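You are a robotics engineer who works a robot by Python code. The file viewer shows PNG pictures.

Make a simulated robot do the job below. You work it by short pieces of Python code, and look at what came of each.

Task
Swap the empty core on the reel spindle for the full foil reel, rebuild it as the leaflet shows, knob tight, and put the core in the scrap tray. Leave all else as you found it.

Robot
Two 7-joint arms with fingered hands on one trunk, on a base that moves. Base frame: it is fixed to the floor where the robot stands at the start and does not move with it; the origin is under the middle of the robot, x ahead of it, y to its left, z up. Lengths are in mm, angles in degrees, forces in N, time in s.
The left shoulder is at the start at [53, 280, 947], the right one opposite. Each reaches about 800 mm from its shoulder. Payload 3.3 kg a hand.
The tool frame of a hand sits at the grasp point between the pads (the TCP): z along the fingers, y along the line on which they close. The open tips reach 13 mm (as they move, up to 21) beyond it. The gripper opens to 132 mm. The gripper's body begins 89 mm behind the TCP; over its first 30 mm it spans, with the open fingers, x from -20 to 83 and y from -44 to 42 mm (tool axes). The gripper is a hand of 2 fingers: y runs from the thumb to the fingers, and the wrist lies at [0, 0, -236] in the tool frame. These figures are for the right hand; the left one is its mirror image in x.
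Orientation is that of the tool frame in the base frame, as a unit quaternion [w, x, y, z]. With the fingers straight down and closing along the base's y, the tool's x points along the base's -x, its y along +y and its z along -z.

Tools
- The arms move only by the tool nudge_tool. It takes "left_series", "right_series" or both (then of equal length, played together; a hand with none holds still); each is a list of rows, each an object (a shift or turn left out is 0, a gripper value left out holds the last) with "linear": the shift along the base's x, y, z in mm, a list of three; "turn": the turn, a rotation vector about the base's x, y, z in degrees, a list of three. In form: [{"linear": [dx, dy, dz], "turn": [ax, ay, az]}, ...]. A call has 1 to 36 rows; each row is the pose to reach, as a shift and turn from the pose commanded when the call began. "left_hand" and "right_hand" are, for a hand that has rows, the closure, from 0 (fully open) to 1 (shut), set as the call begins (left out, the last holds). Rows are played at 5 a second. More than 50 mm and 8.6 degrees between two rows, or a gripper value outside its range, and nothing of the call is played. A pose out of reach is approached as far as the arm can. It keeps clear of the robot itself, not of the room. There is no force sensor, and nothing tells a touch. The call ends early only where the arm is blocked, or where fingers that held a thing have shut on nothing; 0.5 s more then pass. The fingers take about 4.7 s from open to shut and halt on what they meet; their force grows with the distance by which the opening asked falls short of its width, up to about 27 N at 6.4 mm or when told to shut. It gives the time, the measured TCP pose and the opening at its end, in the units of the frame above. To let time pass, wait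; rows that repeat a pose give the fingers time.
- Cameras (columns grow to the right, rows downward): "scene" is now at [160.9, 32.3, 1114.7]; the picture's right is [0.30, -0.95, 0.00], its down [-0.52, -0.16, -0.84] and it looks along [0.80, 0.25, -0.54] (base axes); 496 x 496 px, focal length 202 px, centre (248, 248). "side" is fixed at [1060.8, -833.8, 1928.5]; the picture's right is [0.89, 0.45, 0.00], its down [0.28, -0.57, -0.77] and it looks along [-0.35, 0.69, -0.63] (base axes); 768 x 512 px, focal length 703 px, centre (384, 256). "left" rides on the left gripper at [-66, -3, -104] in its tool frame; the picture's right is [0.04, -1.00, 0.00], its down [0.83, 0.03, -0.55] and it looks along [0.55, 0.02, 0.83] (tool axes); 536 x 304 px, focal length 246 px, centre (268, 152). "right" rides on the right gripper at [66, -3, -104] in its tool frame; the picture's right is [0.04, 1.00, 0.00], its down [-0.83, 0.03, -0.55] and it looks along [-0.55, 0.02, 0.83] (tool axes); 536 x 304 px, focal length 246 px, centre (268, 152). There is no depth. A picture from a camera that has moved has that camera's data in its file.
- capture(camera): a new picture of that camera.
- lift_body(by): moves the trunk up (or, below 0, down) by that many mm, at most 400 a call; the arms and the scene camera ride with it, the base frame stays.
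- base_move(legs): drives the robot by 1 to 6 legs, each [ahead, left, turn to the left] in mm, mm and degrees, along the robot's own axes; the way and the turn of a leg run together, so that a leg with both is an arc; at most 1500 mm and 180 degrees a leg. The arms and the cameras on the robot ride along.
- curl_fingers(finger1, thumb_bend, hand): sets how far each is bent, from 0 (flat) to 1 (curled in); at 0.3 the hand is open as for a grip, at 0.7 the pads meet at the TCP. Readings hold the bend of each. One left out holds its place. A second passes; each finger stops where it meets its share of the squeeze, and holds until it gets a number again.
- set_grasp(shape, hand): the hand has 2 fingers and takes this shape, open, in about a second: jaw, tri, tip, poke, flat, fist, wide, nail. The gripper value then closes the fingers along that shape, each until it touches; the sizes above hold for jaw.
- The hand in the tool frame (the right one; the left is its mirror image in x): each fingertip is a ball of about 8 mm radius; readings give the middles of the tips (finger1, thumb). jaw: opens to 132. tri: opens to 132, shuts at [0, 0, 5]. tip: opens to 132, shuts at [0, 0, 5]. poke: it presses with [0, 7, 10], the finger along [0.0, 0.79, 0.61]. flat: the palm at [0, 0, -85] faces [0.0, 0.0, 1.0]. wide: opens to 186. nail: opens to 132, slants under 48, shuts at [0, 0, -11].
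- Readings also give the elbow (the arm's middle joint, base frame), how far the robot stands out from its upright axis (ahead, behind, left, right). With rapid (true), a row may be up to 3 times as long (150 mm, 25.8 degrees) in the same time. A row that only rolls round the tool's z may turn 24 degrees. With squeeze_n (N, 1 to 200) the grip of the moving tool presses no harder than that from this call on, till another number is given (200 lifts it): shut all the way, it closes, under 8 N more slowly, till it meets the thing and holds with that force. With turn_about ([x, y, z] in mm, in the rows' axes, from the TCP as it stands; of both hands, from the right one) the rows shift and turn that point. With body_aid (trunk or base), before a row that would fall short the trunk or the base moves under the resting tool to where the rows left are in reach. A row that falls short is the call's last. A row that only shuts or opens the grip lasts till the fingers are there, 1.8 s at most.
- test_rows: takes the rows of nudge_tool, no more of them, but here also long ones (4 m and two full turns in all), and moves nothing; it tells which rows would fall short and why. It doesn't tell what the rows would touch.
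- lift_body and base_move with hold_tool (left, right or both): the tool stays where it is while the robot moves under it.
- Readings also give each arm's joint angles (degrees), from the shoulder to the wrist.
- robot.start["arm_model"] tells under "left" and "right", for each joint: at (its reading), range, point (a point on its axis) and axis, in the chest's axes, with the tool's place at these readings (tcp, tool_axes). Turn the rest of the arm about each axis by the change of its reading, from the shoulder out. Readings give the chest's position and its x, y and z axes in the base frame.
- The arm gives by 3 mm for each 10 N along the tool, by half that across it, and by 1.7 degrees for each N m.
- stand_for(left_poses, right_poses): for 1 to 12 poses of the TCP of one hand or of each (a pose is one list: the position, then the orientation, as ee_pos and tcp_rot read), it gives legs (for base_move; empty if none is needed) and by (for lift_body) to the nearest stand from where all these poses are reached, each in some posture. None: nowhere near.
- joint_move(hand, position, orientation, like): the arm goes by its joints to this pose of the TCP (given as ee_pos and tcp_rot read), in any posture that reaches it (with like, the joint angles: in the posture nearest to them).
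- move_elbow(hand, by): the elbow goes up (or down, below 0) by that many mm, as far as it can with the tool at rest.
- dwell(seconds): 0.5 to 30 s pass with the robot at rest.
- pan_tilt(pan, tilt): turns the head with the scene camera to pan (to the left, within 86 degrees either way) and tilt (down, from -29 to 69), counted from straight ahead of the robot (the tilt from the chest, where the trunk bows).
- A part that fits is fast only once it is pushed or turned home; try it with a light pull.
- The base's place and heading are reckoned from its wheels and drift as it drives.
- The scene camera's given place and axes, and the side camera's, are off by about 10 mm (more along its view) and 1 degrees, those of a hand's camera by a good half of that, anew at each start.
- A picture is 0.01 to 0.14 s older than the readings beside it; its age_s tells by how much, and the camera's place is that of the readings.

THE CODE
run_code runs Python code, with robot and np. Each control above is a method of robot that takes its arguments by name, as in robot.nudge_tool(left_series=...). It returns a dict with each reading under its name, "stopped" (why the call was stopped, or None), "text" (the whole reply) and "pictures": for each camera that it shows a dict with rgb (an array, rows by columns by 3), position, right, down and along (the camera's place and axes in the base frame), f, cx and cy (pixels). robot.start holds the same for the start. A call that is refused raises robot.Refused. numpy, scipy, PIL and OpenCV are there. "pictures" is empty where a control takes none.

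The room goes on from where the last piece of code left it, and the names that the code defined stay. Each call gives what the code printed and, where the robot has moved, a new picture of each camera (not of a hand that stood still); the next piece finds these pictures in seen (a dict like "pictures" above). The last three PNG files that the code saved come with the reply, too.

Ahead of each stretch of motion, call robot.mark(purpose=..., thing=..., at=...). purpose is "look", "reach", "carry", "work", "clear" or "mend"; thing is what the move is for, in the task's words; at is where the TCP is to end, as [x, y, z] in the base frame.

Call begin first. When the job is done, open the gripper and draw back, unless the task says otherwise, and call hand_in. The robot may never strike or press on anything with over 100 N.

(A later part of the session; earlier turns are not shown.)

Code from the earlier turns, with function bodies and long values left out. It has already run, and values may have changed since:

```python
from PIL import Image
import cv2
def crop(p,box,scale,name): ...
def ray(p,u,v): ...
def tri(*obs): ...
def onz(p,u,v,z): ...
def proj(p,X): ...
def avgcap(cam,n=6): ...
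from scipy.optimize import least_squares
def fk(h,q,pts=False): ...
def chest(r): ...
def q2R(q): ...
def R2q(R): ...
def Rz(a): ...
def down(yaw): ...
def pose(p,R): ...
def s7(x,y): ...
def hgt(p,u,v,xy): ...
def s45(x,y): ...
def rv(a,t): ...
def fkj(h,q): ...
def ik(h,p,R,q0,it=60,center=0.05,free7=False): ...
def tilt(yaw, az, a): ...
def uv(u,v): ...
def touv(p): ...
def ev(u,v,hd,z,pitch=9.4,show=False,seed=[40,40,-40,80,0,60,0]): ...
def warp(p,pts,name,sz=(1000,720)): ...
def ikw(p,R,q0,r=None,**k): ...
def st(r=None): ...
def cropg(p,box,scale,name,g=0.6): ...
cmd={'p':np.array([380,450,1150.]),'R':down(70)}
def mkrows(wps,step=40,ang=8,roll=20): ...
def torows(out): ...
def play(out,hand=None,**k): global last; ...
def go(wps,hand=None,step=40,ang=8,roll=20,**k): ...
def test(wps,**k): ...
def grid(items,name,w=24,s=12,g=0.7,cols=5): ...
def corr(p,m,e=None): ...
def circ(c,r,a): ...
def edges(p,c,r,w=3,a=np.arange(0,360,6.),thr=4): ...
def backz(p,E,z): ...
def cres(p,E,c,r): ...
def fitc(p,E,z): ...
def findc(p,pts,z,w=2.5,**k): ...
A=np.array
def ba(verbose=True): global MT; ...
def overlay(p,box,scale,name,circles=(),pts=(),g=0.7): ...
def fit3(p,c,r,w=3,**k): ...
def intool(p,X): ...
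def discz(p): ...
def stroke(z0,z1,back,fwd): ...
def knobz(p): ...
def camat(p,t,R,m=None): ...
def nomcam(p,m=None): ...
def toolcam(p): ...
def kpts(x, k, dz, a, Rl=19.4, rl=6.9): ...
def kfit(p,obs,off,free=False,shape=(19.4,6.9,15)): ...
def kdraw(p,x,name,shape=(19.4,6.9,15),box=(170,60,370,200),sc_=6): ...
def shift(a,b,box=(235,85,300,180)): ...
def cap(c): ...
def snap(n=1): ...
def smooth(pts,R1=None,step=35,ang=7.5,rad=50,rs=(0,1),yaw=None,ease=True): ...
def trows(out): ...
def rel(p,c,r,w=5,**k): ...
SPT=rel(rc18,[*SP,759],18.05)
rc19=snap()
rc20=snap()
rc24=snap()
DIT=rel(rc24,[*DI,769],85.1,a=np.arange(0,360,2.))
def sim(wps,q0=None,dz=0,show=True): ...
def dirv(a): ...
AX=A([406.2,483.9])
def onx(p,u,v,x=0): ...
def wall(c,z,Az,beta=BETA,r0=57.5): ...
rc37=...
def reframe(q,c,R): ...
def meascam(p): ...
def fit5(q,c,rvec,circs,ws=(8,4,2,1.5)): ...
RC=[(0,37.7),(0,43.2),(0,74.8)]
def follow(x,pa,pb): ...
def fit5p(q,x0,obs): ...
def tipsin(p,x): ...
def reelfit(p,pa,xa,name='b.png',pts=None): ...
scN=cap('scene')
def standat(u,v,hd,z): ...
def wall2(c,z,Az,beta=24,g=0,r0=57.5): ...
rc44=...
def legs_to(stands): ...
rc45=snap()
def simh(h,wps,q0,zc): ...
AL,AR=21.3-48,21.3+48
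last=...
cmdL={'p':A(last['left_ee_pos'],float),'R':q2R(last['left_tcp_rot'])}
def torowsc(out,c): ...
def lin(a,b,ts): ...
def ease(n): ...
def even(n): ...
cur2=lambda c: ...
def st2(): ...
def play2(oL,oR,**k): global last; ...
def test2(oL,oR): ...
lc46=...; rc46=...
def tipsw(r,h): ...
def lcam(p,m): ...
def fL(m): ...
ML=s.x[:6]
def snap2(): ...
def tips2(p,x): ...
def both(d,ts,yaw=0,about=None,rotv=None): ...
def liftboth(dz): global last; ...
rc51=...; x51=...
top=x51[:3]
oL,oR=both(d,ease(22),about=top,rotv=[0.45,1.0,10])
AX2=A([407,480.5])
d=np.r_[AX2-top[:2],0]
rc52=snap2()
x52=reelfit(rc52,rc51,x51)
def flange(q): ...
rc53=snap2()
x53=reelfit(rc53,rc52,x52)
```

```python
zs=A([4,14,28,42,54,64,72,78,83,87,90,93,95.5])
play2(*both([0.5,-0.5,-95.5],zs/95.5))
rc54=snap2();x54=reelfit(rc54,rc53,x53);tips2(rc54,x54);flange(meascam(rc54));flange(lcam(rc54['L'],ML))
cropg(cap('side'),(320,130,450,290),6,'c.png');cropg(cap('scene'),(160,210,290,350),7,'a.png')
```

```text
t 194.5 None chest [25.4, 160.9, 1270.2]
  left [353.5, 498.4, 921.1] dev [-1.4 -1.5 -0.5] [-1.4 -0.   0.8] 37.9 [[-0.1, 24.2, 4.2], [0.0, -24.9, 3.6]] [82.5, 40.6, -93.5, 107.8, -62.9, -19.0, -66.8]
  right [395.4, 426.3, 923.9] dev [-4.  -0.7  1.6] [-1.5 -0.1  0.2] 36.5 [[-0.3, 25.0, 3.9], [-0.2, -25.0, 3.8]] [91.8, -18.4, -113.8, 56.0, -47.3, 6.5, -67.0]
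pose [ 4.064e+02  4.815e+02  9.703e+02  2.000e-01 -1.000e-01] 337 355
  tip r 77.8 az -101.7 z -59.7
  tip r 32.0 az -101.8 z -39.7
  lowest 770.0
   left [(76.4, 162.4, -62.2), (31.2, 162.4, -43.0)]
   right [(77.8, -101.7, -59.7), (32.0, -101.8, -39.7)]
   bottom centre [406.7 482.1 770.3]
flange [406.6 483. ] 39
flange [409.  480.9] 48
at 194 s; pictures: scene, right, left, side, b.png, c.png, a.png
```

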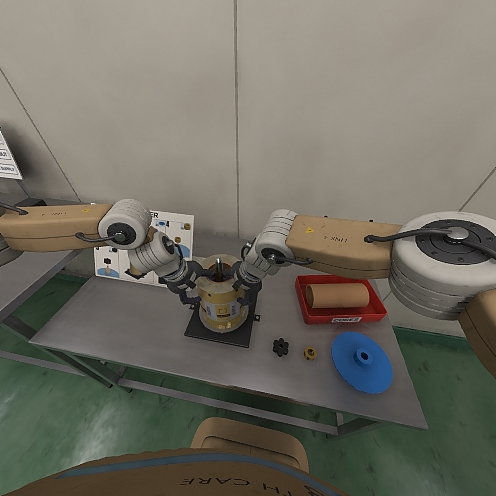

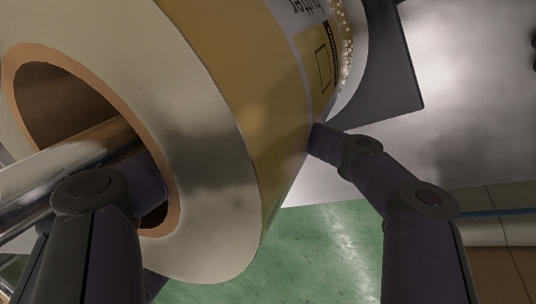

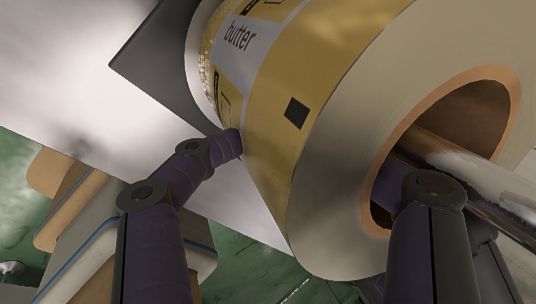

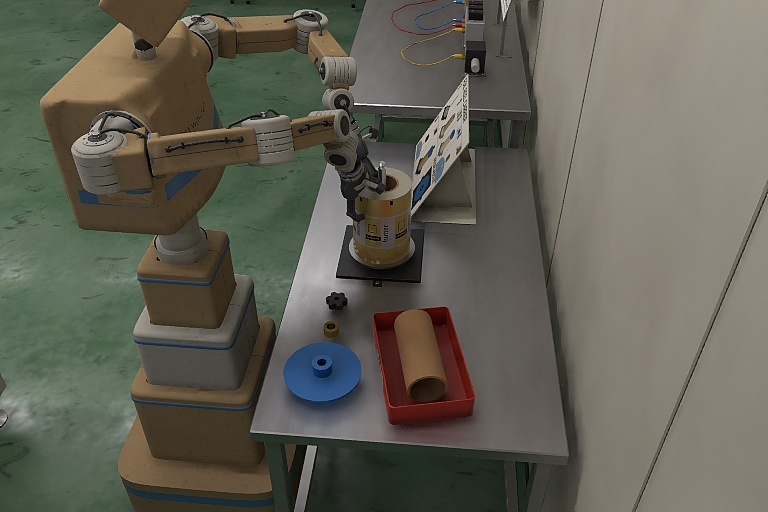

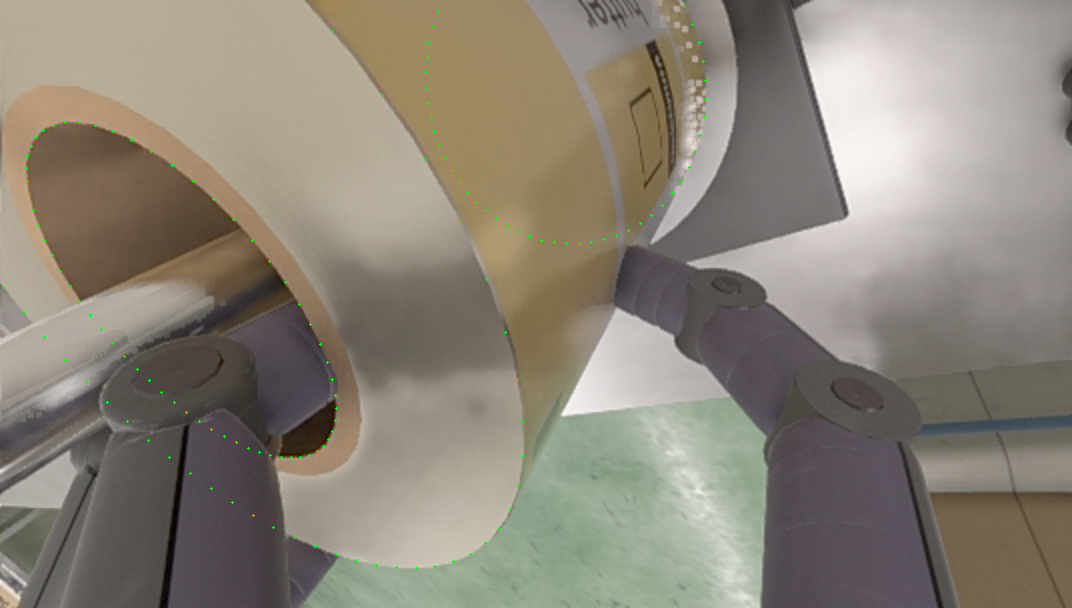

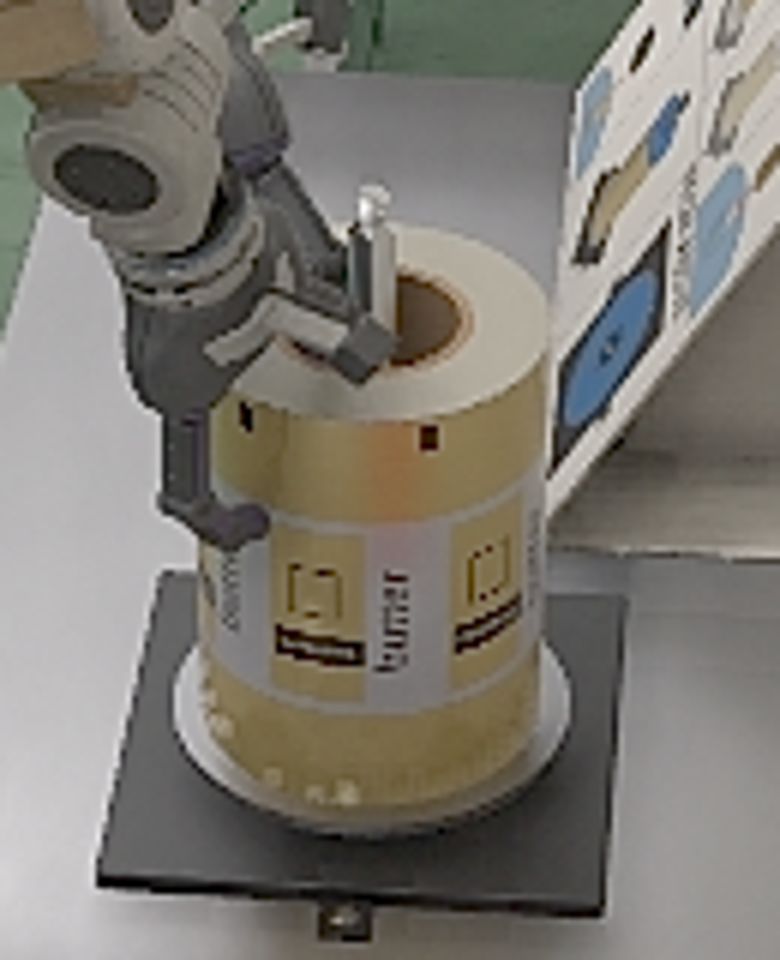

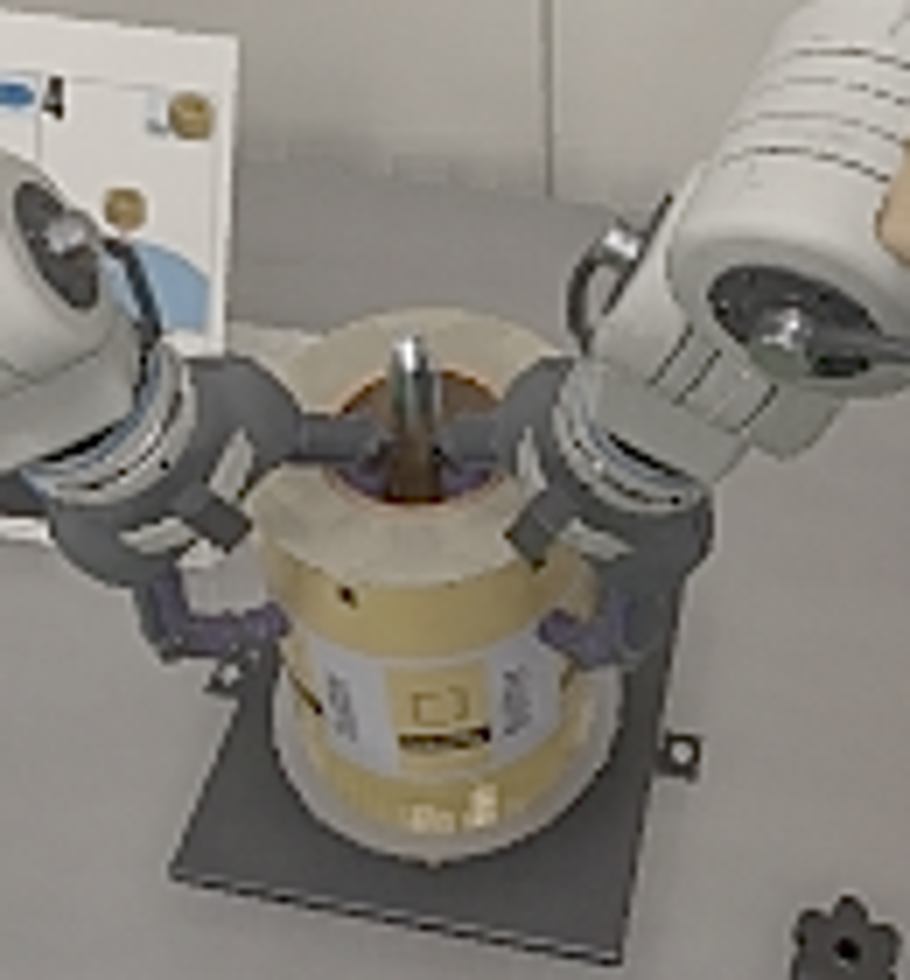

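```python
robot.mark(purpose='clear',thing='full foil reel',at=[float(x) for x in cmd['p']+[0,0,100]-30*dirv(AR+10)])
def outrows(c,a): return [cur2(c)]+[(c['p']+[0,0,z]-r*dirv(a),c['R']) for z,r in((8,1),(22,1),(38,1),(55,1),(72,4),(88,14),(100,30))]
play2(outrows(cmdL,AL+10),outrows(cmd,AR+10),left_hand=0.6,right_hand=0.6)
rc55=snap2();x55,f=fit5(meascam(rc55),x54[:3],[0,0],RC,ws=(8,4,2,1.5));flange(meascam(rc55))
overlay(f,(0,0,536,304),2,'b.png',[([0,0,0],37.7),([0,0,0],74.8),([0,0,0],10),([0,0,60],6)],g=.6)
rb0=A([*last['robot x, y, heading'][:2],0]);hd=last['robot x, y, heading'][2]
sh2=A([0.8,-3.5]);DI2=DIT[:2]+sh2
oR=smooth([[420,270,1025],[*DI2,880],[*DI2,838]],down(185),step=42,ang=8,rad=[70,30])
pLr=rb0+Rz(hd)@[270,400,1020];RLr=tilt(hd+80,hd-10,25)
oL=lin(cur2(cmdL),(pLr,RLr),ease(len(oR)))
print(len(oR));ok=test2(oL,oR)
```

```text
t 198.0 None chest [24.8, 160.6, 1269.6]
  left [323.5, 505.7, 1023.8] dev [-2.7 -2.8  2.2] [-0.  -0.2  0. ] 53.5 [[-0.1, 33.9, 5.2], [0.1, -35.3, 4.2]] [99.2, 47.5, -91.7, 122.2, -72.0, -7.4, -53.4]
  right [393.3, 394.3, 1021.0] dev [-0.5 -3.3 -1.3] [-0.1 -0.1  0.1] 54.5 [[0.4, 34.6, 4.8], [0.1, -35.2, 4.0]] [104.8, -7.1, -104.7, 77.2, -53.9, 5.8, -58.5]
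pose [ 4.070e+02  4.811e+02  9.692e+02 -2.000e-01  0.000e+00] 402 429
flange [407.2 481.6] 48
13
left hand would fall short: row 8, 9, 10, 11, 12, 13 (row 8: joint 4 at its end (1 is at the shoulder); short by 25.0 mm and 3.0 degrees; the last pose is in reach with the trunk moved by 100.0 mm; with body_aid the robot looks for a place from which the rows are in reach)
left fingertips at the last pose, as now bent (base frame): [[95.0, 623.0, 1002.0], [156.0, 635.0, 1032.0]]
right fingertips at the last pose, as now bent (base frame): [[493.0, -7.0, 832.0], [487.0, 63.0, 833.0]]
at 198 s; pictures: scene, right, left, side, b.png
```

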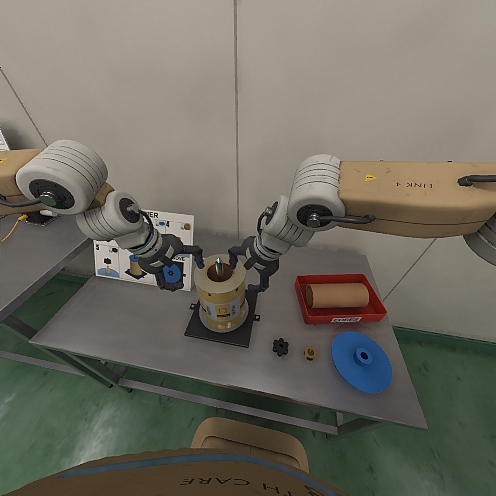

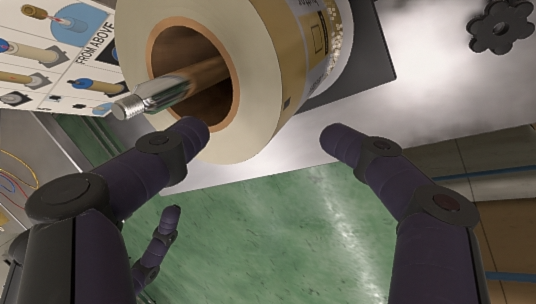

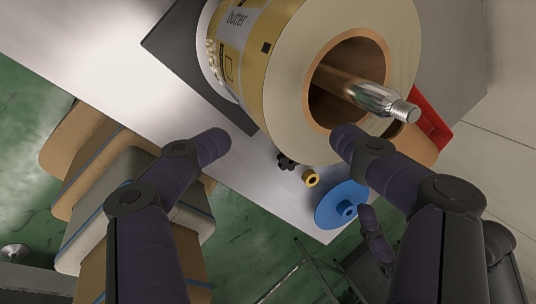

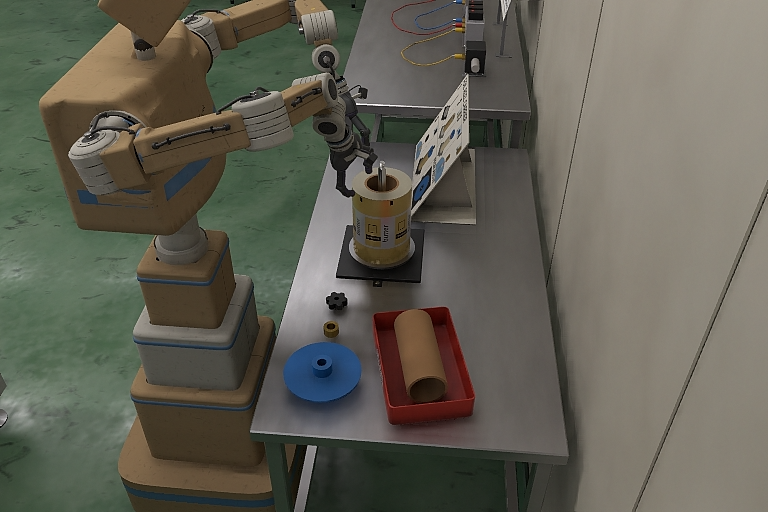

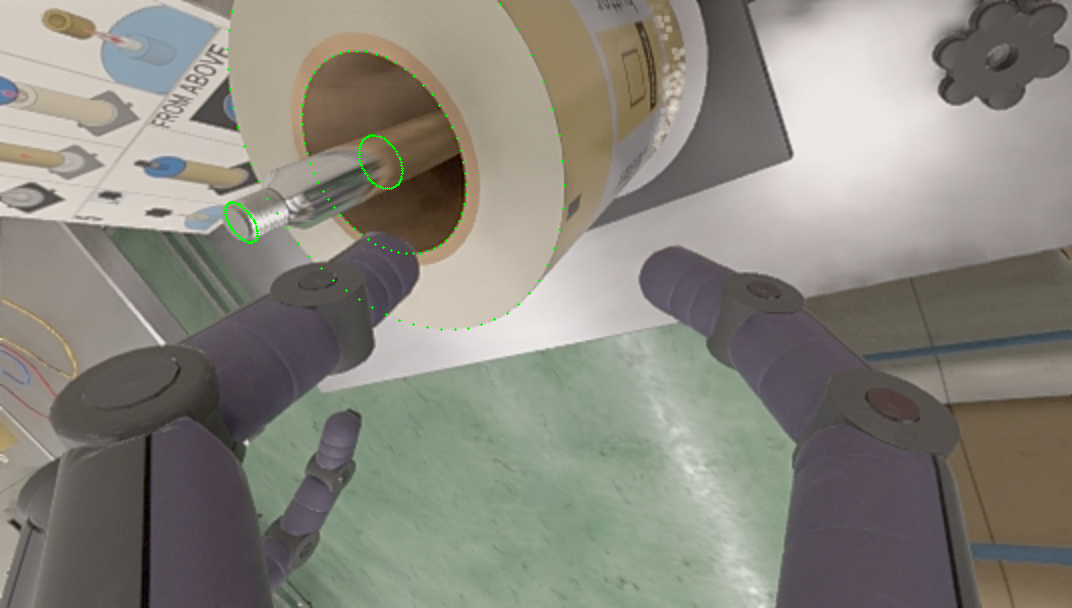

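```python
cmd['p']=cmd['p']+[-0.5,-2.5,-0.5]
oR=smooth([[420,270,1025],[*DI2,880],[*DI2,838]],down(185),step=42,ang=8,rad=[70,30])
pLr=rb0+Rz(hd)@[365,360,1030];RLr=tilt(hd+70,hd-20,18)
oL=lin(cur2(cmdL),(pLr,RLr),ease(len(oR)))
if test2(oL,oR):
    robot.mark(purpose='reach',thing='blue disc',at=[float(DI2[0]),float(DI2[1]),788])
    play2(oL,oR,right_hand=0.53)
    if not last['stopped']:
        last=robot.lift_body(by=58,hold_tool='right');st()
        L=legs_to([(-294,455,37),(-312,475,55.5),(-312,537,55.5)]);print(L)
        last=robot.base_move(legs=L,hold_tool='right');st();print([l for l in last['text'].split('\n') if ':' not in l])
        last=robot.pan_tilt(pan=-25,tilt=48);print(last['robot x, y, heading'],touv(last['robot x, y, heading']))
```

```text
every row is in reach
left fingertips at the last pose, as now bent (base frame): [[196.0, 625.0, 1016.0], [261.0, 626.0, 1038.0]]
right fingertips at the last pose, as now bent (base frame): [[494.0, -4.0, 832.0], [488.0, 66.0, 833.0]]
t 201.7 None chest [23.0, 159.5, 1269.4]
  left [225.9, 624.9, 1031.3] dev [-2.8 -1.9  1.3] [0.1 0.1 0.4] 53.5 [[-0.1, 33.9, 5.2], [0.1, -35.3, 4.2]] [118.6, 69.8, -109.5, 128.1, -75.2, 0.4, -52.3]
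  right [491.3, 31.1, 835.9] dev [ 0.6 -0.3 -2.1] [ 0.  -0.   0.1] 60.9 [[-0.2, 38.3, 4.6], [-0.1, -39.3, 4.1]] [92.2, 31.3, -126.3, 91.0, -54.4, 0.6, -104.2]
t 203.2 stop None pos [490.6, 30.3, 836.7] yaw -175.1 z [ 0.  0. -1.] w 60.9 tips [[-0.2, 38.3, 4.6], [-0.1, -39.3, 4.1]] q [82.7, 27.6, -127.5, 80.7, -48.3, -0.7, -108.5] chest [22.4, 158.1, 1328.3]
[[-38.96411065384019, 13.270157548499215, 15.899999999999999], [-8.030645178386454, 25.803715494381727, 18.5], [34.62509157022025, 51.430565170468974, 0.0]]
t 210.6 stop None pos [492.6, 32.6, 835.7] yaw -174.6 z [-0.002 -0.004 -1.   ] w 60.9 tips [[-0.2, 38.3, 4.6], [-0.1, -39.3, 4.1]] q [79.2, 89.7, -132.6, 96.6, -36.6, -5.3, -125.0] chest [-66.3, 219.6, 1327.9]
[]
[-67.8, 217.4, 56.1] (np.float64(-312.0), np.float64(532.0))
at 212 s; pictures: scene, right, left, side
```

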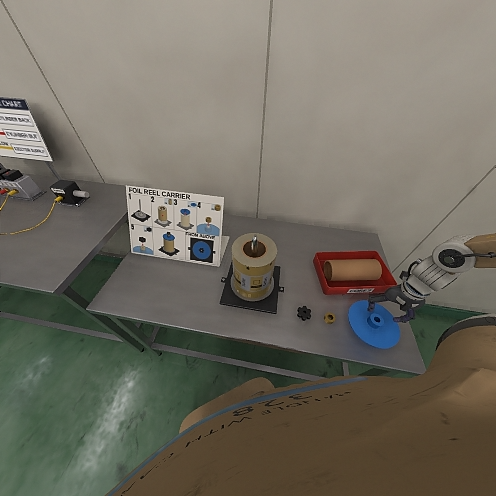

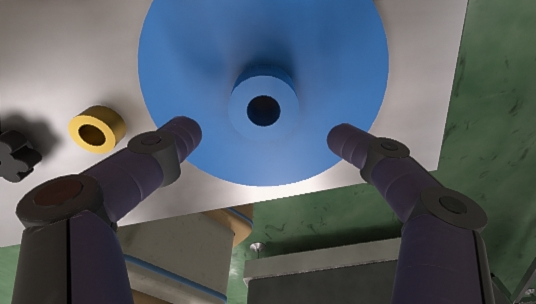

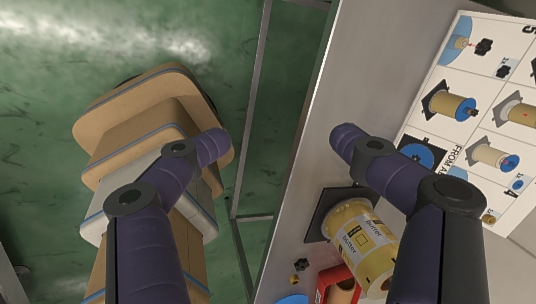

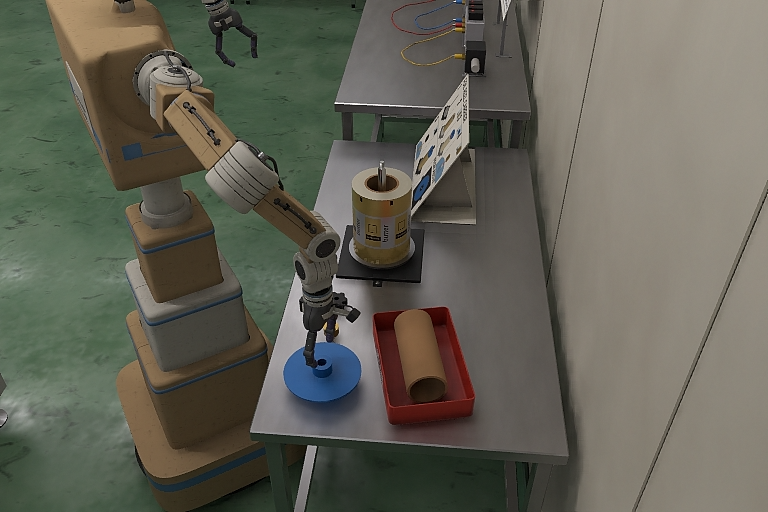

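```python
cmd['p']=A(last['right_ee_pos'],float);cmd['R']=q2R(last['right_tcp_rot'])
rc56=snap();cd=rel(rc56,[*DI2,770.8],85.1,w=8,a=np.arange(0,360,2.))
q=nomcam(rc56);sp_=rel(rc56,SPT+(cd-DIT),18.05,w=4);print('spacer old/new',onz(nomcam(rc24),89.5,135,760),onz(q,91,133,760),SPT)
sc2=cap('scene')
pts=[(125.5,187),(223,196.5),(131,254),(219,266),(202,251),(220.5,304),(277,313),(304.7,312.7),(330,319),(376,320),(375,250.5),(395,283),(316,252.5),(86,311),(426,371)]
g=lambda p:cv2.cvtColor(p['rgb'].astype(np.uint8),cv2.COLOR_RGB2GRAY)
n,s_,e_=cv2.calcOpticalFlowPyrLK(g(scN),g(sc2),np.float32(pts)-.5,None,winSize=(11,11),maxLevel=1)
zs=[1006,1006,742,742,804,755,755,764,760,797,802,802,802,740,740]
P_=A([onz(scN,*a,z)[:2] for a,z in zip(pts,zs)]);Q_=A([onz(sc2,*(b+.5),z)[:2] for b,z in zip(n,zs)]);print((Q_-P_).round(1).tolist())
s=least_squares(lambda x:((P_-DIT[:2])@Rz(x[2])[:2,:2].T+DIT[:2]+x[:2]-Q_).ravel(),[0,0,0],loss='cauchy');print(s.x)
YAW=s.x[2]
```

```text
centre [489.2  34.  769.7] in tool [-3.3 -1.6 66.1] 115
centre [430.5 169.5 757.7] in tool [ -48.9 -142.1   77.7] 57
spacer old/new [434.9 169.5 760. ] [434.2 168.3 760. ] [431.68753356 169.03443678 760.36475452]
[[0.0, -0.9], [0.1, -0.8], [0.1, -0.4], [0.9, -0.2], [0.4, -0.5], [-0.1, -1.3], [0.2, -0.6], [-0.1, -1.2], [0.5, -0.5], [-0.1, -1.3], [1.4, -0.2], [-4.5, -34.9], [-2.0, -1.4], [0.7, -1.3], [-1.9, -4.9]]
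[ 0.0198642  -0.86550827 -0.01328598]
at 212 s; pictures: none, as the robot has not moved
```

```python
DI3=cd[:2].copy();AX=A([405.8,483.1])
robot.mark(purpose='reach',thing='blue disc',at=[float(DI3[0]),float(DI3[1]),787.5])
go([([*DI3,812],down(185),12),([*DI3,787.5],None,8.2)])
rc57=snap();c_=rel(rc57,cd,85.1,a=np.arange(0,360,2.))
if np.linalg.norm(c_[:2]-DI3)<1.6:
    robot.mark(purpose='carry',thing='blue disc',at=[405.8,483.1,990.5])
    go([(None,None),(None,None),([*DI3,800],None,6.5)],hand=1.0,squeeze_n=22)
    o=smooth([[*DI3,838],[500,130,885],[470,290,1102],[425,420,1100]],down(225),step=42,rad=[20,70,70])
    t=robot.test_rows(right_series=torows(o+[(A([*AX,1090]),down(225)),(A([*AX,988]),down(225))]))['text'];print(t)
    for p,R in o:print(round(np.linalg.norm(p[:2]-AX)),round(p[2]),end=' | ')
    if t.startswith('every'):
        play(o);rc58=snap();overlay(nomcam(rc58),(0,0,536,304),2.4,'a.png',[([*AX,969],74.8),([*AX,969],37.7),([*AX,1029.5],5)])
```

```text
t 213.7 stop None pos [489.0, 33.0, 790.1] yaw -175.1 z [ 0.002  0.    -1.   ] w 60.9 tips [[-0.2, 38.3, 4.6], [-0.1, -39.3, 4.1]] q [59.4, 80.6, -125.3, 88.7, -24.0, -3.7, -121.3] chest [-66.1, 220.1, 1328.3]
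centre [488.9  34.9 769.3] in tool [-0.2 -1.  18.2] 110
t 216.7 stop None pos [488.1, 34.0, 801.4] yaw -175.1 z [ 0.002  0.    -1.   ] w 36.2 tips [[-0.1, 25.2, 4.2], [-0.1, -25.8, 4.3]] q [61.3, 83.0, -124.1, 91.3, -26.9, -4.7, -122.0] chest [-65.9, 219.9, 1328.3]
every row is in reach
right fingertips at the last pose, as now bent (base frame): [[422.0, 465.0, 984.0], [387.0, 501.0, 985.0]]
457 814 | 448 841 | 414 860 | 381 881 | 351 908 | 325 940 | 300 973 | 275 1005 | 251 1038 | 224 1069 | 190 1091 | 150 1100 | 109 1101 | 80 1100 | 66 1100 | t 220.8 stop None pos [424.6, 419.6, 1100.6] yaw -134.9 z [-0.001  0.002 -1.   ] w 36.2 tips [[-0.1, 25.2, 4.2], [-0.1, -25.8, 4.3]] q [118.6, 29.7, -122.7, 86.8, -73.4, 25.2, -115.1] chest [-66.8, 223.3, 1328.0]
at 221 s; pictures: scene, right, side, a.png
```

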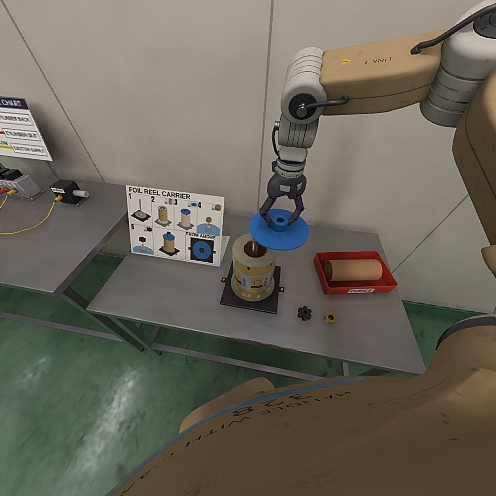

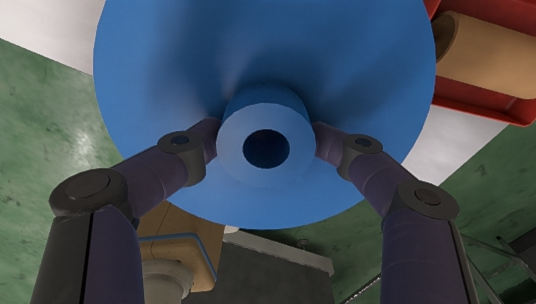

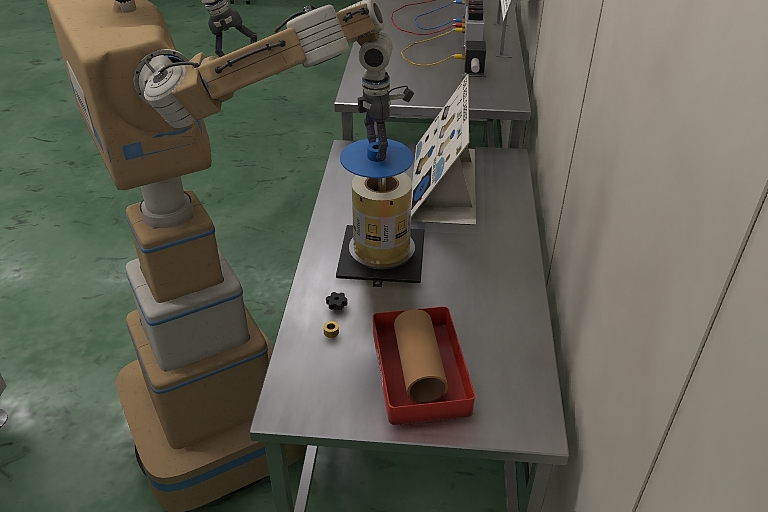

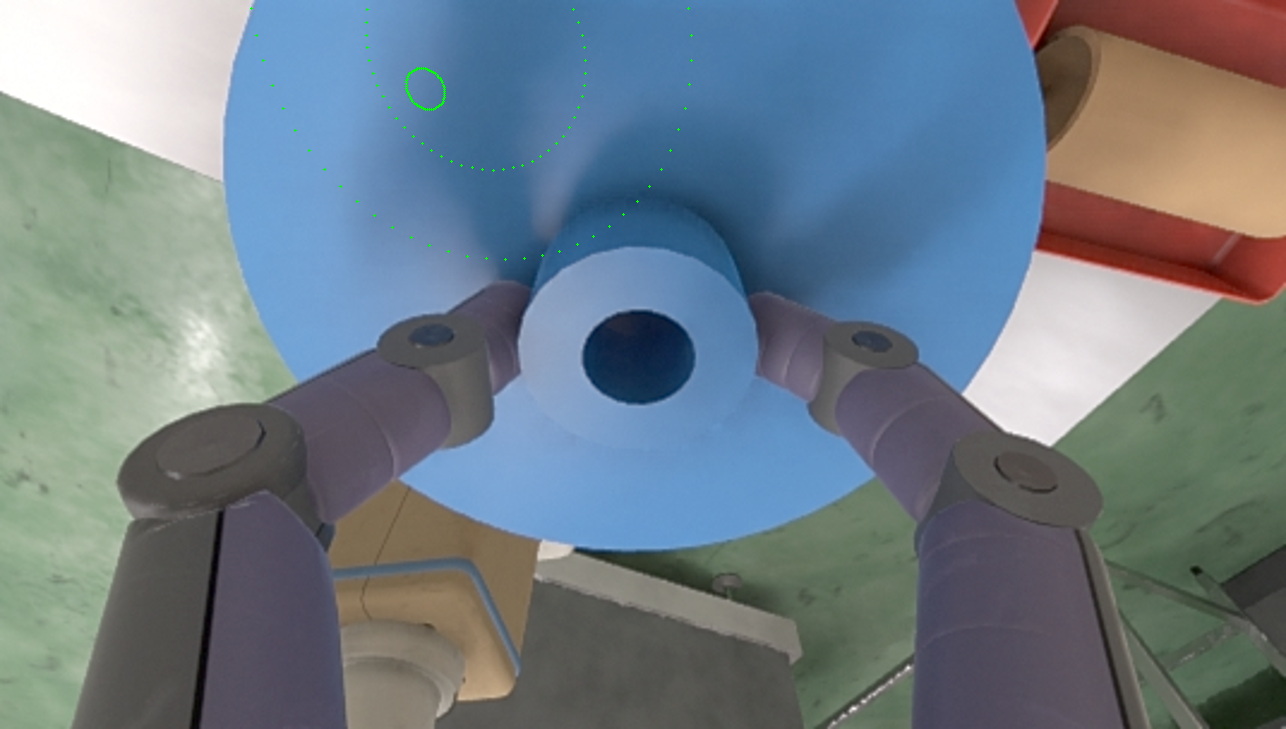

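```python
x58,_=fit5(nomcam(rc58),cmd['p']-[0,0,17.5],[0,0],[(0,85.1),(25,22),(25,10.3)],ws=(4,2,1.5));off=(x58[:3]-cmd['p']);print(off)
T=AX-off[:2]*0.5
play(smooth([[*T,1100],[*T,1082]],step=20,rad=12))
cropg(cap('side'),(335,110,430,210),8,'c.png')
for z,s_ in((1064,6),(1040,6),(1022,4.5),(1010,4)):
    go([([*T,z],None,s_)])
    if last['stopped'] or last['right_ee_pos'][2]-z>3.2:break
rc59=snap();cd=rel(rc59,cmd['p']-[0,0,17.5],85.1,a=np.arange(0,360,2.))
overlay(nomcam(rc59),(90,0,450,260),3,'a.png',[(cd,85.1)],g=.7)
```

```text
pose [4.2470e+02 4.2020e+02 1.0832e+03 1.0000e-01 4.0000e-01] 364 441
[ -0.29606405   0.19239669 -16.78720442]
t 222.0 stop None pos [403.1, 481.9, 1082.8] yaw -134.9 z [-0.002 -0.001 -1.   ] w 36.2 tips [[-0.1, 25.2, 4.2], [-0.1, -25.8, 4.3]] q [112.7, 16.2, -123.8, 69.8, -71.4, 29.4, -116.9] chest [-67.6, 222.7, 1327.5]
t 222.9 stop None pos [405.2, 485.2, 1065.5] yaw -134.9 z [ 0.  0. -1.] w 36.2 tips [[-0.1, 25.2, 4.2], [-0.1, -25.8, 4.3]] q [110.5, 16.3, -124.0, 69.5, -69.8, 27.7, -116.4] chest [-67.9, 222.7, 1327.5]
t 224.1 stop None pos [405.2, 483.7, 1040.8] yaw -135.0 z [ 0.  0. -1.] w 36.2 tips [[-0.1, 25.2, 4.2], [-0.1, -25.8, 4.3]] q [107.5, 16.4, -124.4, 69.3, -67.7, 25.5, -115.9] chest [-67.5, 222.5, 1327.5]
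t 225.1 stop None pos [404.7, 483.0, 1023.1] yaw -135.0 z [ 0.  0. -1.] w 36.2 tips [[-0.3, 26.6, 4.8], [-0.1, -25.8, 4.3]] q [105.3, 16.3, -124.7, 68.7, -66.1, 24.0, -115.7] chest [-67.6, 222.4, 1327.5]
t 226.0 stop None pos [403.9, 483.1, 1009.7] yaw -135.0 z [ 0.  0. -1.] w 36.2 tips [[-0.3, 26.6, 4.8], [-0.1, -25.8, 4.3]] q [103.7, 16.3, -124.8, 68.5, -65.1, 22.9, -115.4] chest [-67.3, 222.6, 1327.5]
centre [406.3 483.6 992.9] in tool [ 0.7 -0.1 17.1] 104
at 226 s; pictures: scene, right, side, c.png, a.png
```

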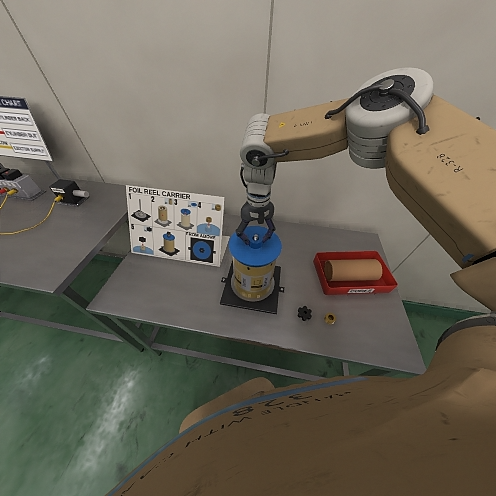

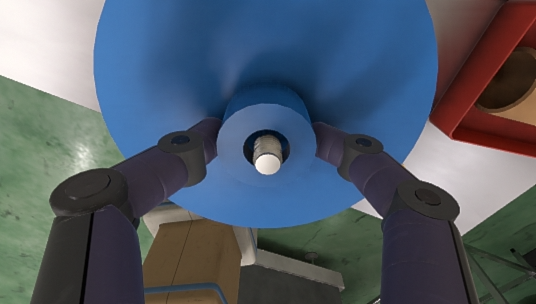

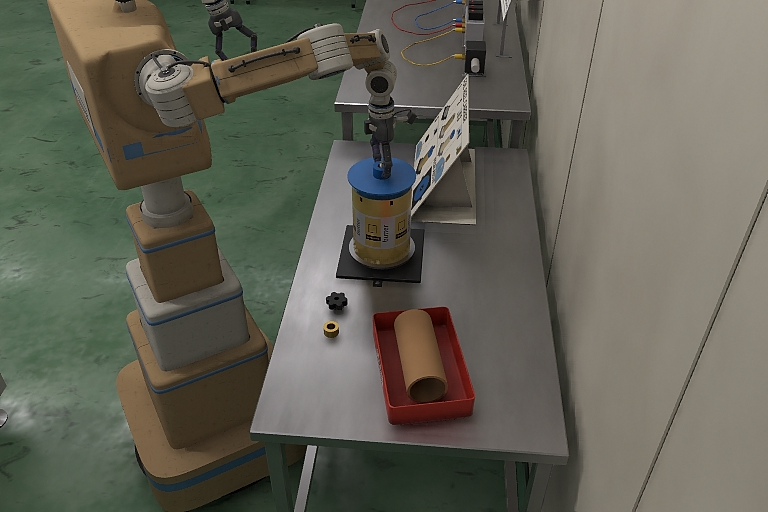

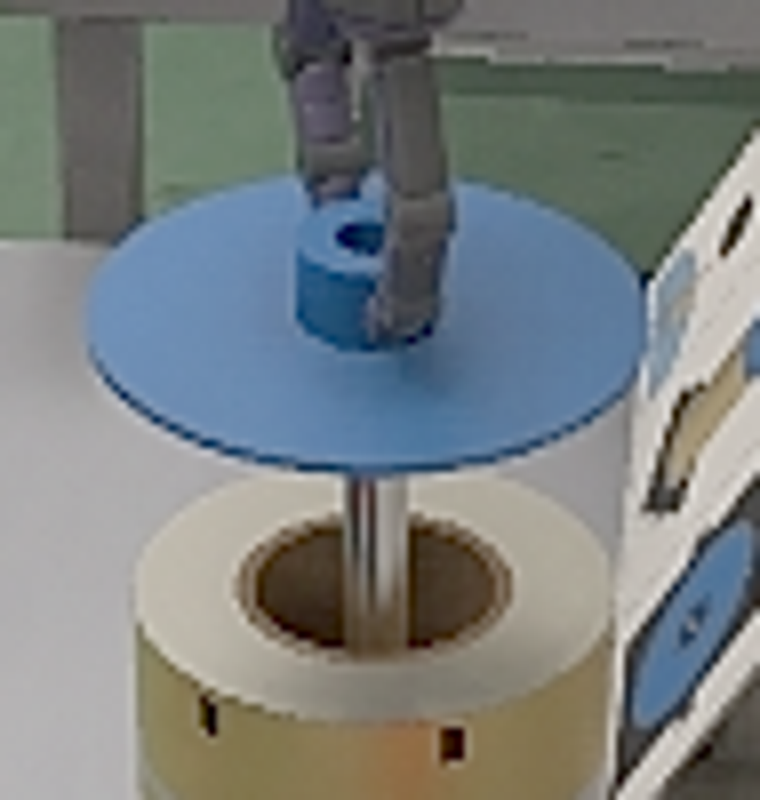

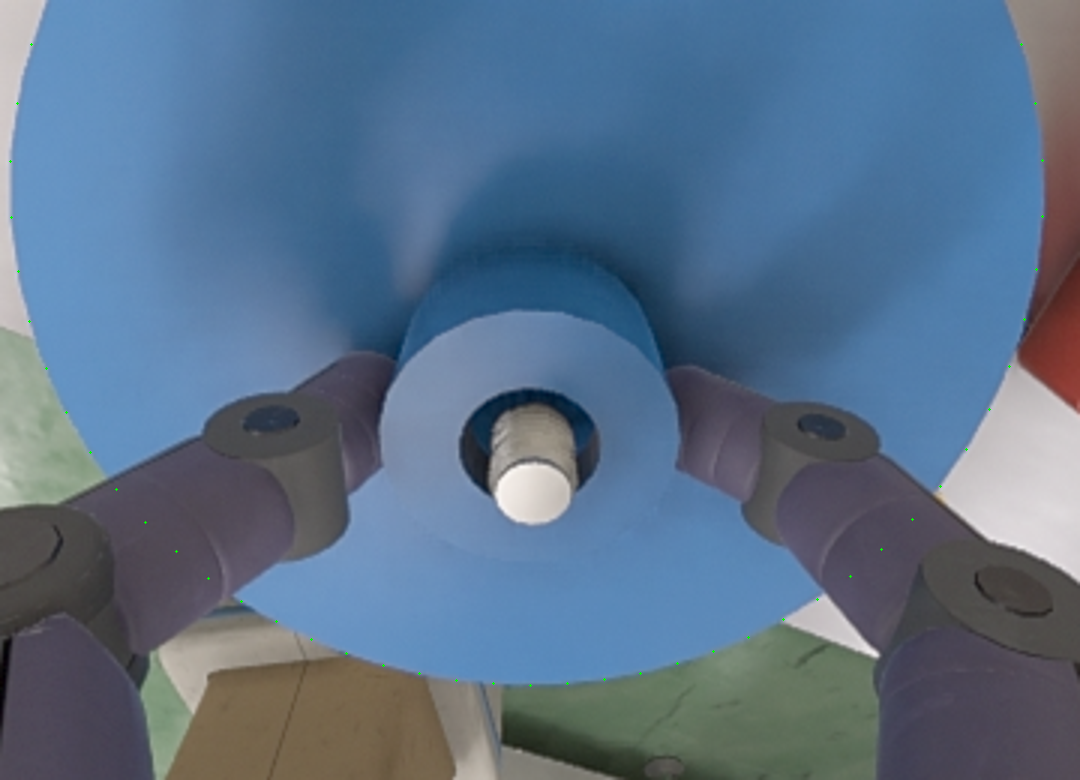

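```python
robot.mark(purpose='work',thing='blue disc',at=[float(T[0]),float(T[1]),987])
go([([*T,995],None,5),([*T,987],None,2.7)])
rc60=snap()
robot.mark(purpose='clear',thing='blue disc',at=[float(T[0]),float(T[1]),1060])
go([([*T,989.5],None),(None,None),(None,None),(None,None),([*T,1000],None),([*T,1060],None,20)],hand=0.57)
rc61=snap();cd=rel(rc61,[*AX,972.5],85.1,a=np.arange(0,360,2.))
def stud(p,c):
    q=nomcam(p);E=edges(q,[c[0],c[1],c[2]+57.5],5,4,a=np.arange(0,360,10.));s=least_squares(lambda x:cres(q,E,c+p['cmd'][1]@[0,x[0],-x[1]],x[2]),[0,57.5,5],loss='cauchy',f_scale=.3);print('stud over disc',s.x.round(2),len(E))
stud(rc61,cd);stud(rc19,rel(rc19,[406,483.8,972.5],85.1,a=np.arange(0,360,2.)))
overlay(nomcam(rc61),(200,40,340,150),8,'b.png',[(cd+[0,0,57.5],5),(cd+[0,0,25],22)],g=.7)
W=Image.new('RGB',(1200,700))
for i,p in enumerate((rc20,rc60)):W.paste(Image.fromarray(p['rgb']).crop((208,80,328,220)).resize((600,700),Image.BICUBIC),(600*i,0))
W.save('a.png')
```

```text
t 227.4 stop None pos [405.1, 482.8, 989.5] yaw -135.0 z [ 0.002  0.001 -1.   ] w 36.3 tips [[-0.3, 26.6, 4.8], [-0.1, -25.8, 4.3]] q [101.0, 15.9, -125.3, 67.3, -63.1, 21.4, -115.5] chest [-67.5, 222.5, 1327.5]
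t 229.4 stop None pos [405.1, 482.4, 1060.7] yaw -135.0 z [ 0.001  0.003 -1.   ] w 57.4 tips [[0.8, 35.9, 5.9], [-1.0, -36.7, 3.9]] q [109.9, 16.6, -123.8, 69.6, -69.6, 27.0, -116.5] chest [-67.9, 222.0, 1327.9]
centre [406.6 482.4 971.1] in tool [ 0.   0.8 88.9] 109
stud over disc [ 0.2  56.97  5.2 ] 36
centre [405.2 484.3 971.2] in tool [-0.3 -1.  63.8] 111
stud over disc [ 0.07 58.43  5.09] 36
at 229 s; pictures: scene, right, side, b.png, a.png
```

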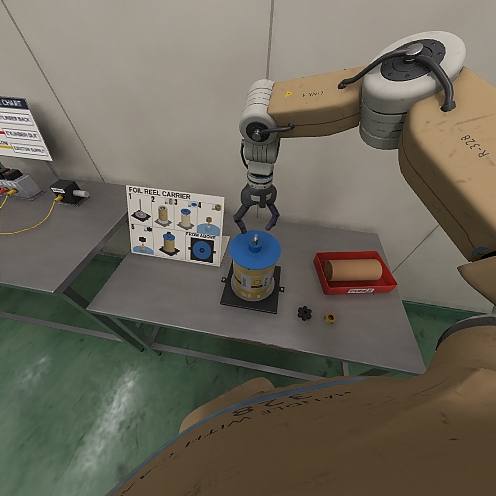

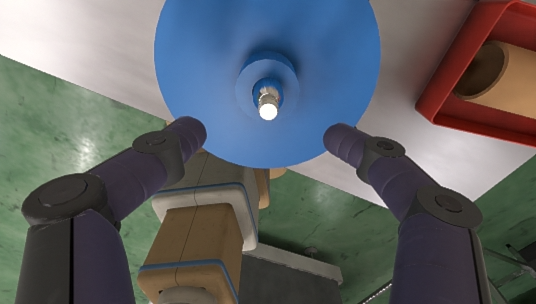

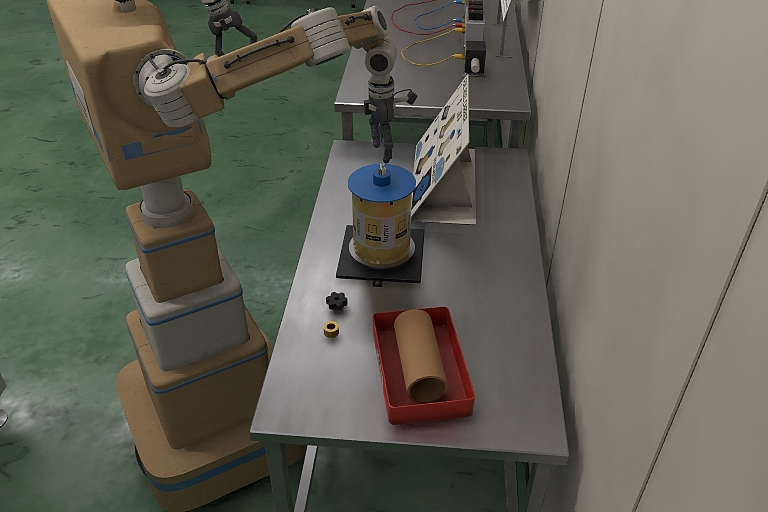

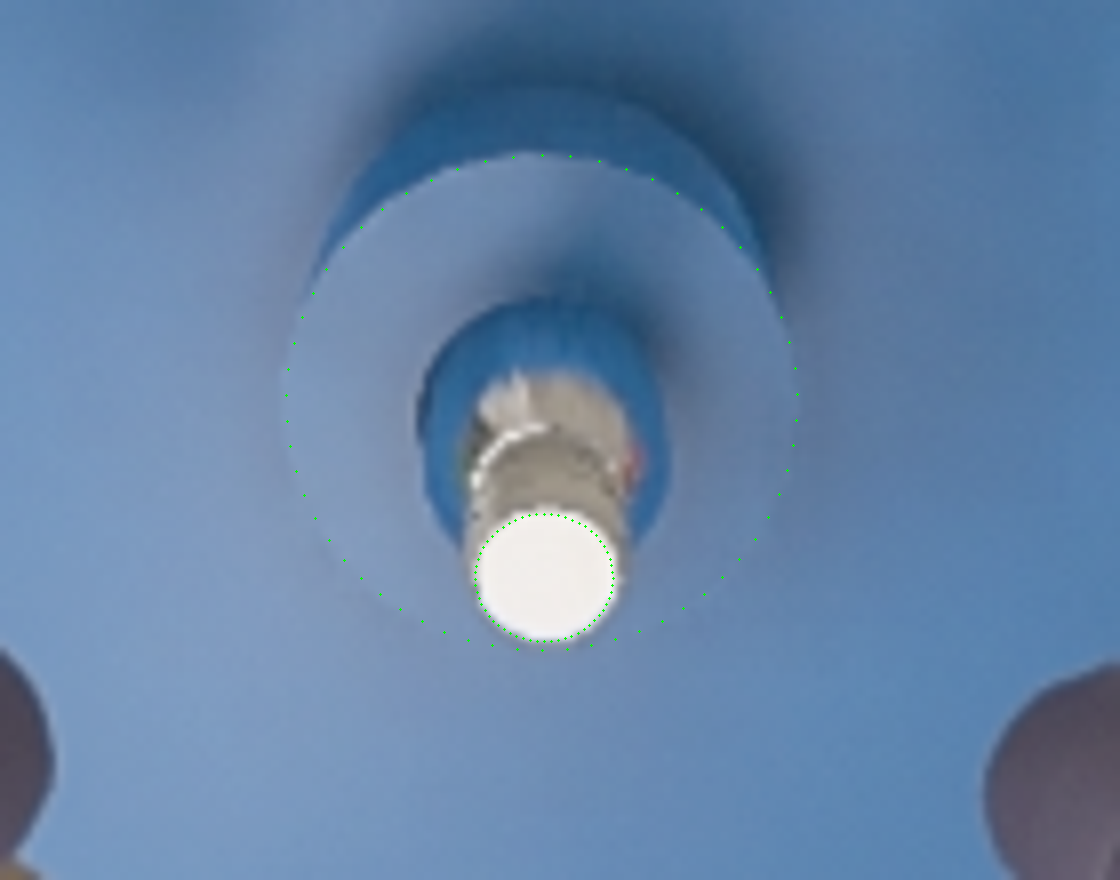

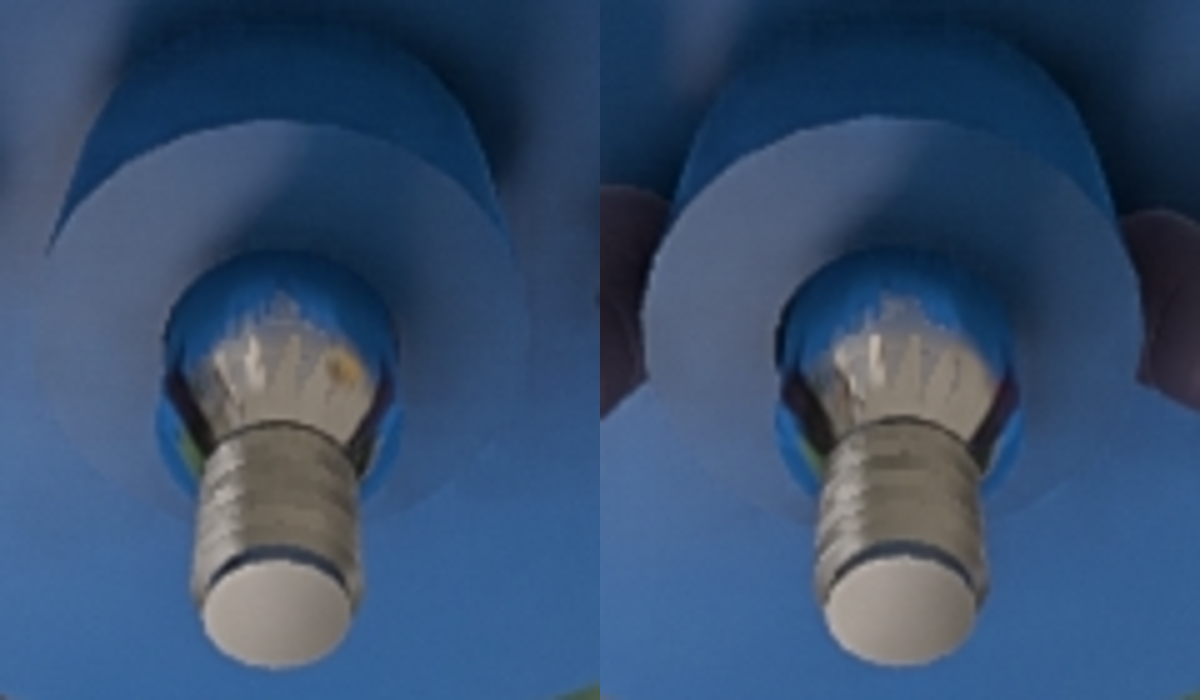

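```python
AX=A([406.2,483.0]);S2=A([431.3,168.5])
robot.mark(purpose='reach',thing='brass spacer',at=[431.3,168.5,755])
play(smooth([[412,290,1062],[*S2,900],[*S2,785]],down(195),step=45,rad=[80,60]))
rc62=snap();cs=rel(rc62,[*S2,760],18.05,w=6)
go([([*cs[:2],768],None,10),([*cs[:2],cs[2]-4.3],None,7)])
rc63=snap();c2=rel(rc63,cs,18.05)
if np.linalg.norm(c2[:2]-cs[:2])<1.5:
    robot.mark(purpose='carry',thing='brass spacer',at=[406.2,483,1014])
    go([(None,None),(None,None),([*cs[:2],772],None,8)],hand=1.0,squeeze_n=16)
    play(smooth([[*S2,900],[412,290,1070],[*AX,1066],[*AX,1050]],down(225),step=45,rad=[60,80,14],rs=(0,.85)))
    rc64=snap();cs=rel(rc64,[*AX,1055],18.05);cd=rel(rc64,[*AX,972],85.1,a=np.arange(0,360,2.))
    overlay(nomcam(rc64),(170,30,370,190),6,'b.png',g=.7)
```

```text
t 233.0 stop None pos [430.8, 169.5, 787.4] yaw -165.2 z [-0.001  0.006 -1.   ] w 57.1 tips [[-0.5, 37.7, 5.0], [-1.0, -36.7, 3.9]] q [67.6, 63.7, -125.6, 97.7, -34.4, -16.2, -109.9] chest [-66.8, 221.0, 1326.9]
centre [432.9 167.6 758.8] in tool [ 1.3  1.3 26.2] 53
t 234.3 stop None pos [431.8, 167.7, 755.1] yaw -165.1 z [-0.001  0.004 -1.   ] w 57.1 tips [[-0.5, 37.7, 5.0], [-1.0, -36.7, 3.9]] q [62.2, 59.2, -125.6, 90.3, -29.4, -14.1, -111.0] chest [-66.8, 221.0, 1326.9]
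centre [433.1 167.  759.8] in tool [ 0.   0.7 -5.4] 54
t 237.0 stop None pos [431.2, 167.4, 771.9] yaw -164.9 z [-0.003  0.006 -1.   ] w 29.9 tips [[-0.5, 21.5, 5.6], [0.0, -22.4, 3.6]] q [65.0, 62.1, -125.2, 94.6, -32.3, -15.4, -110.9] chest [-66.7, 221.0, 1326.8]
t 240.9 stop None pos [404.8, 484.2, 1051.1] yaw -134.8 z [-0.003  0.003 -1.   ] w 29.9 tips [[-0.5, 21.5, 5.6], [0.0, -22.4, 3.6]] q [108.1, 16.7, -122.7, 68.8, -69.8, 25.6, -117.2] chest [-67.9, 222.3, 1326.8]
centre [ 406.3  483.9 1056.7] in tool [ 0.6 -0.6 -6.7] 57
centre [407.  482.2 971.5] in tool [-0.   1.1 78.5] 94
at 241 s; pictures: scene, right, side, b.png
```

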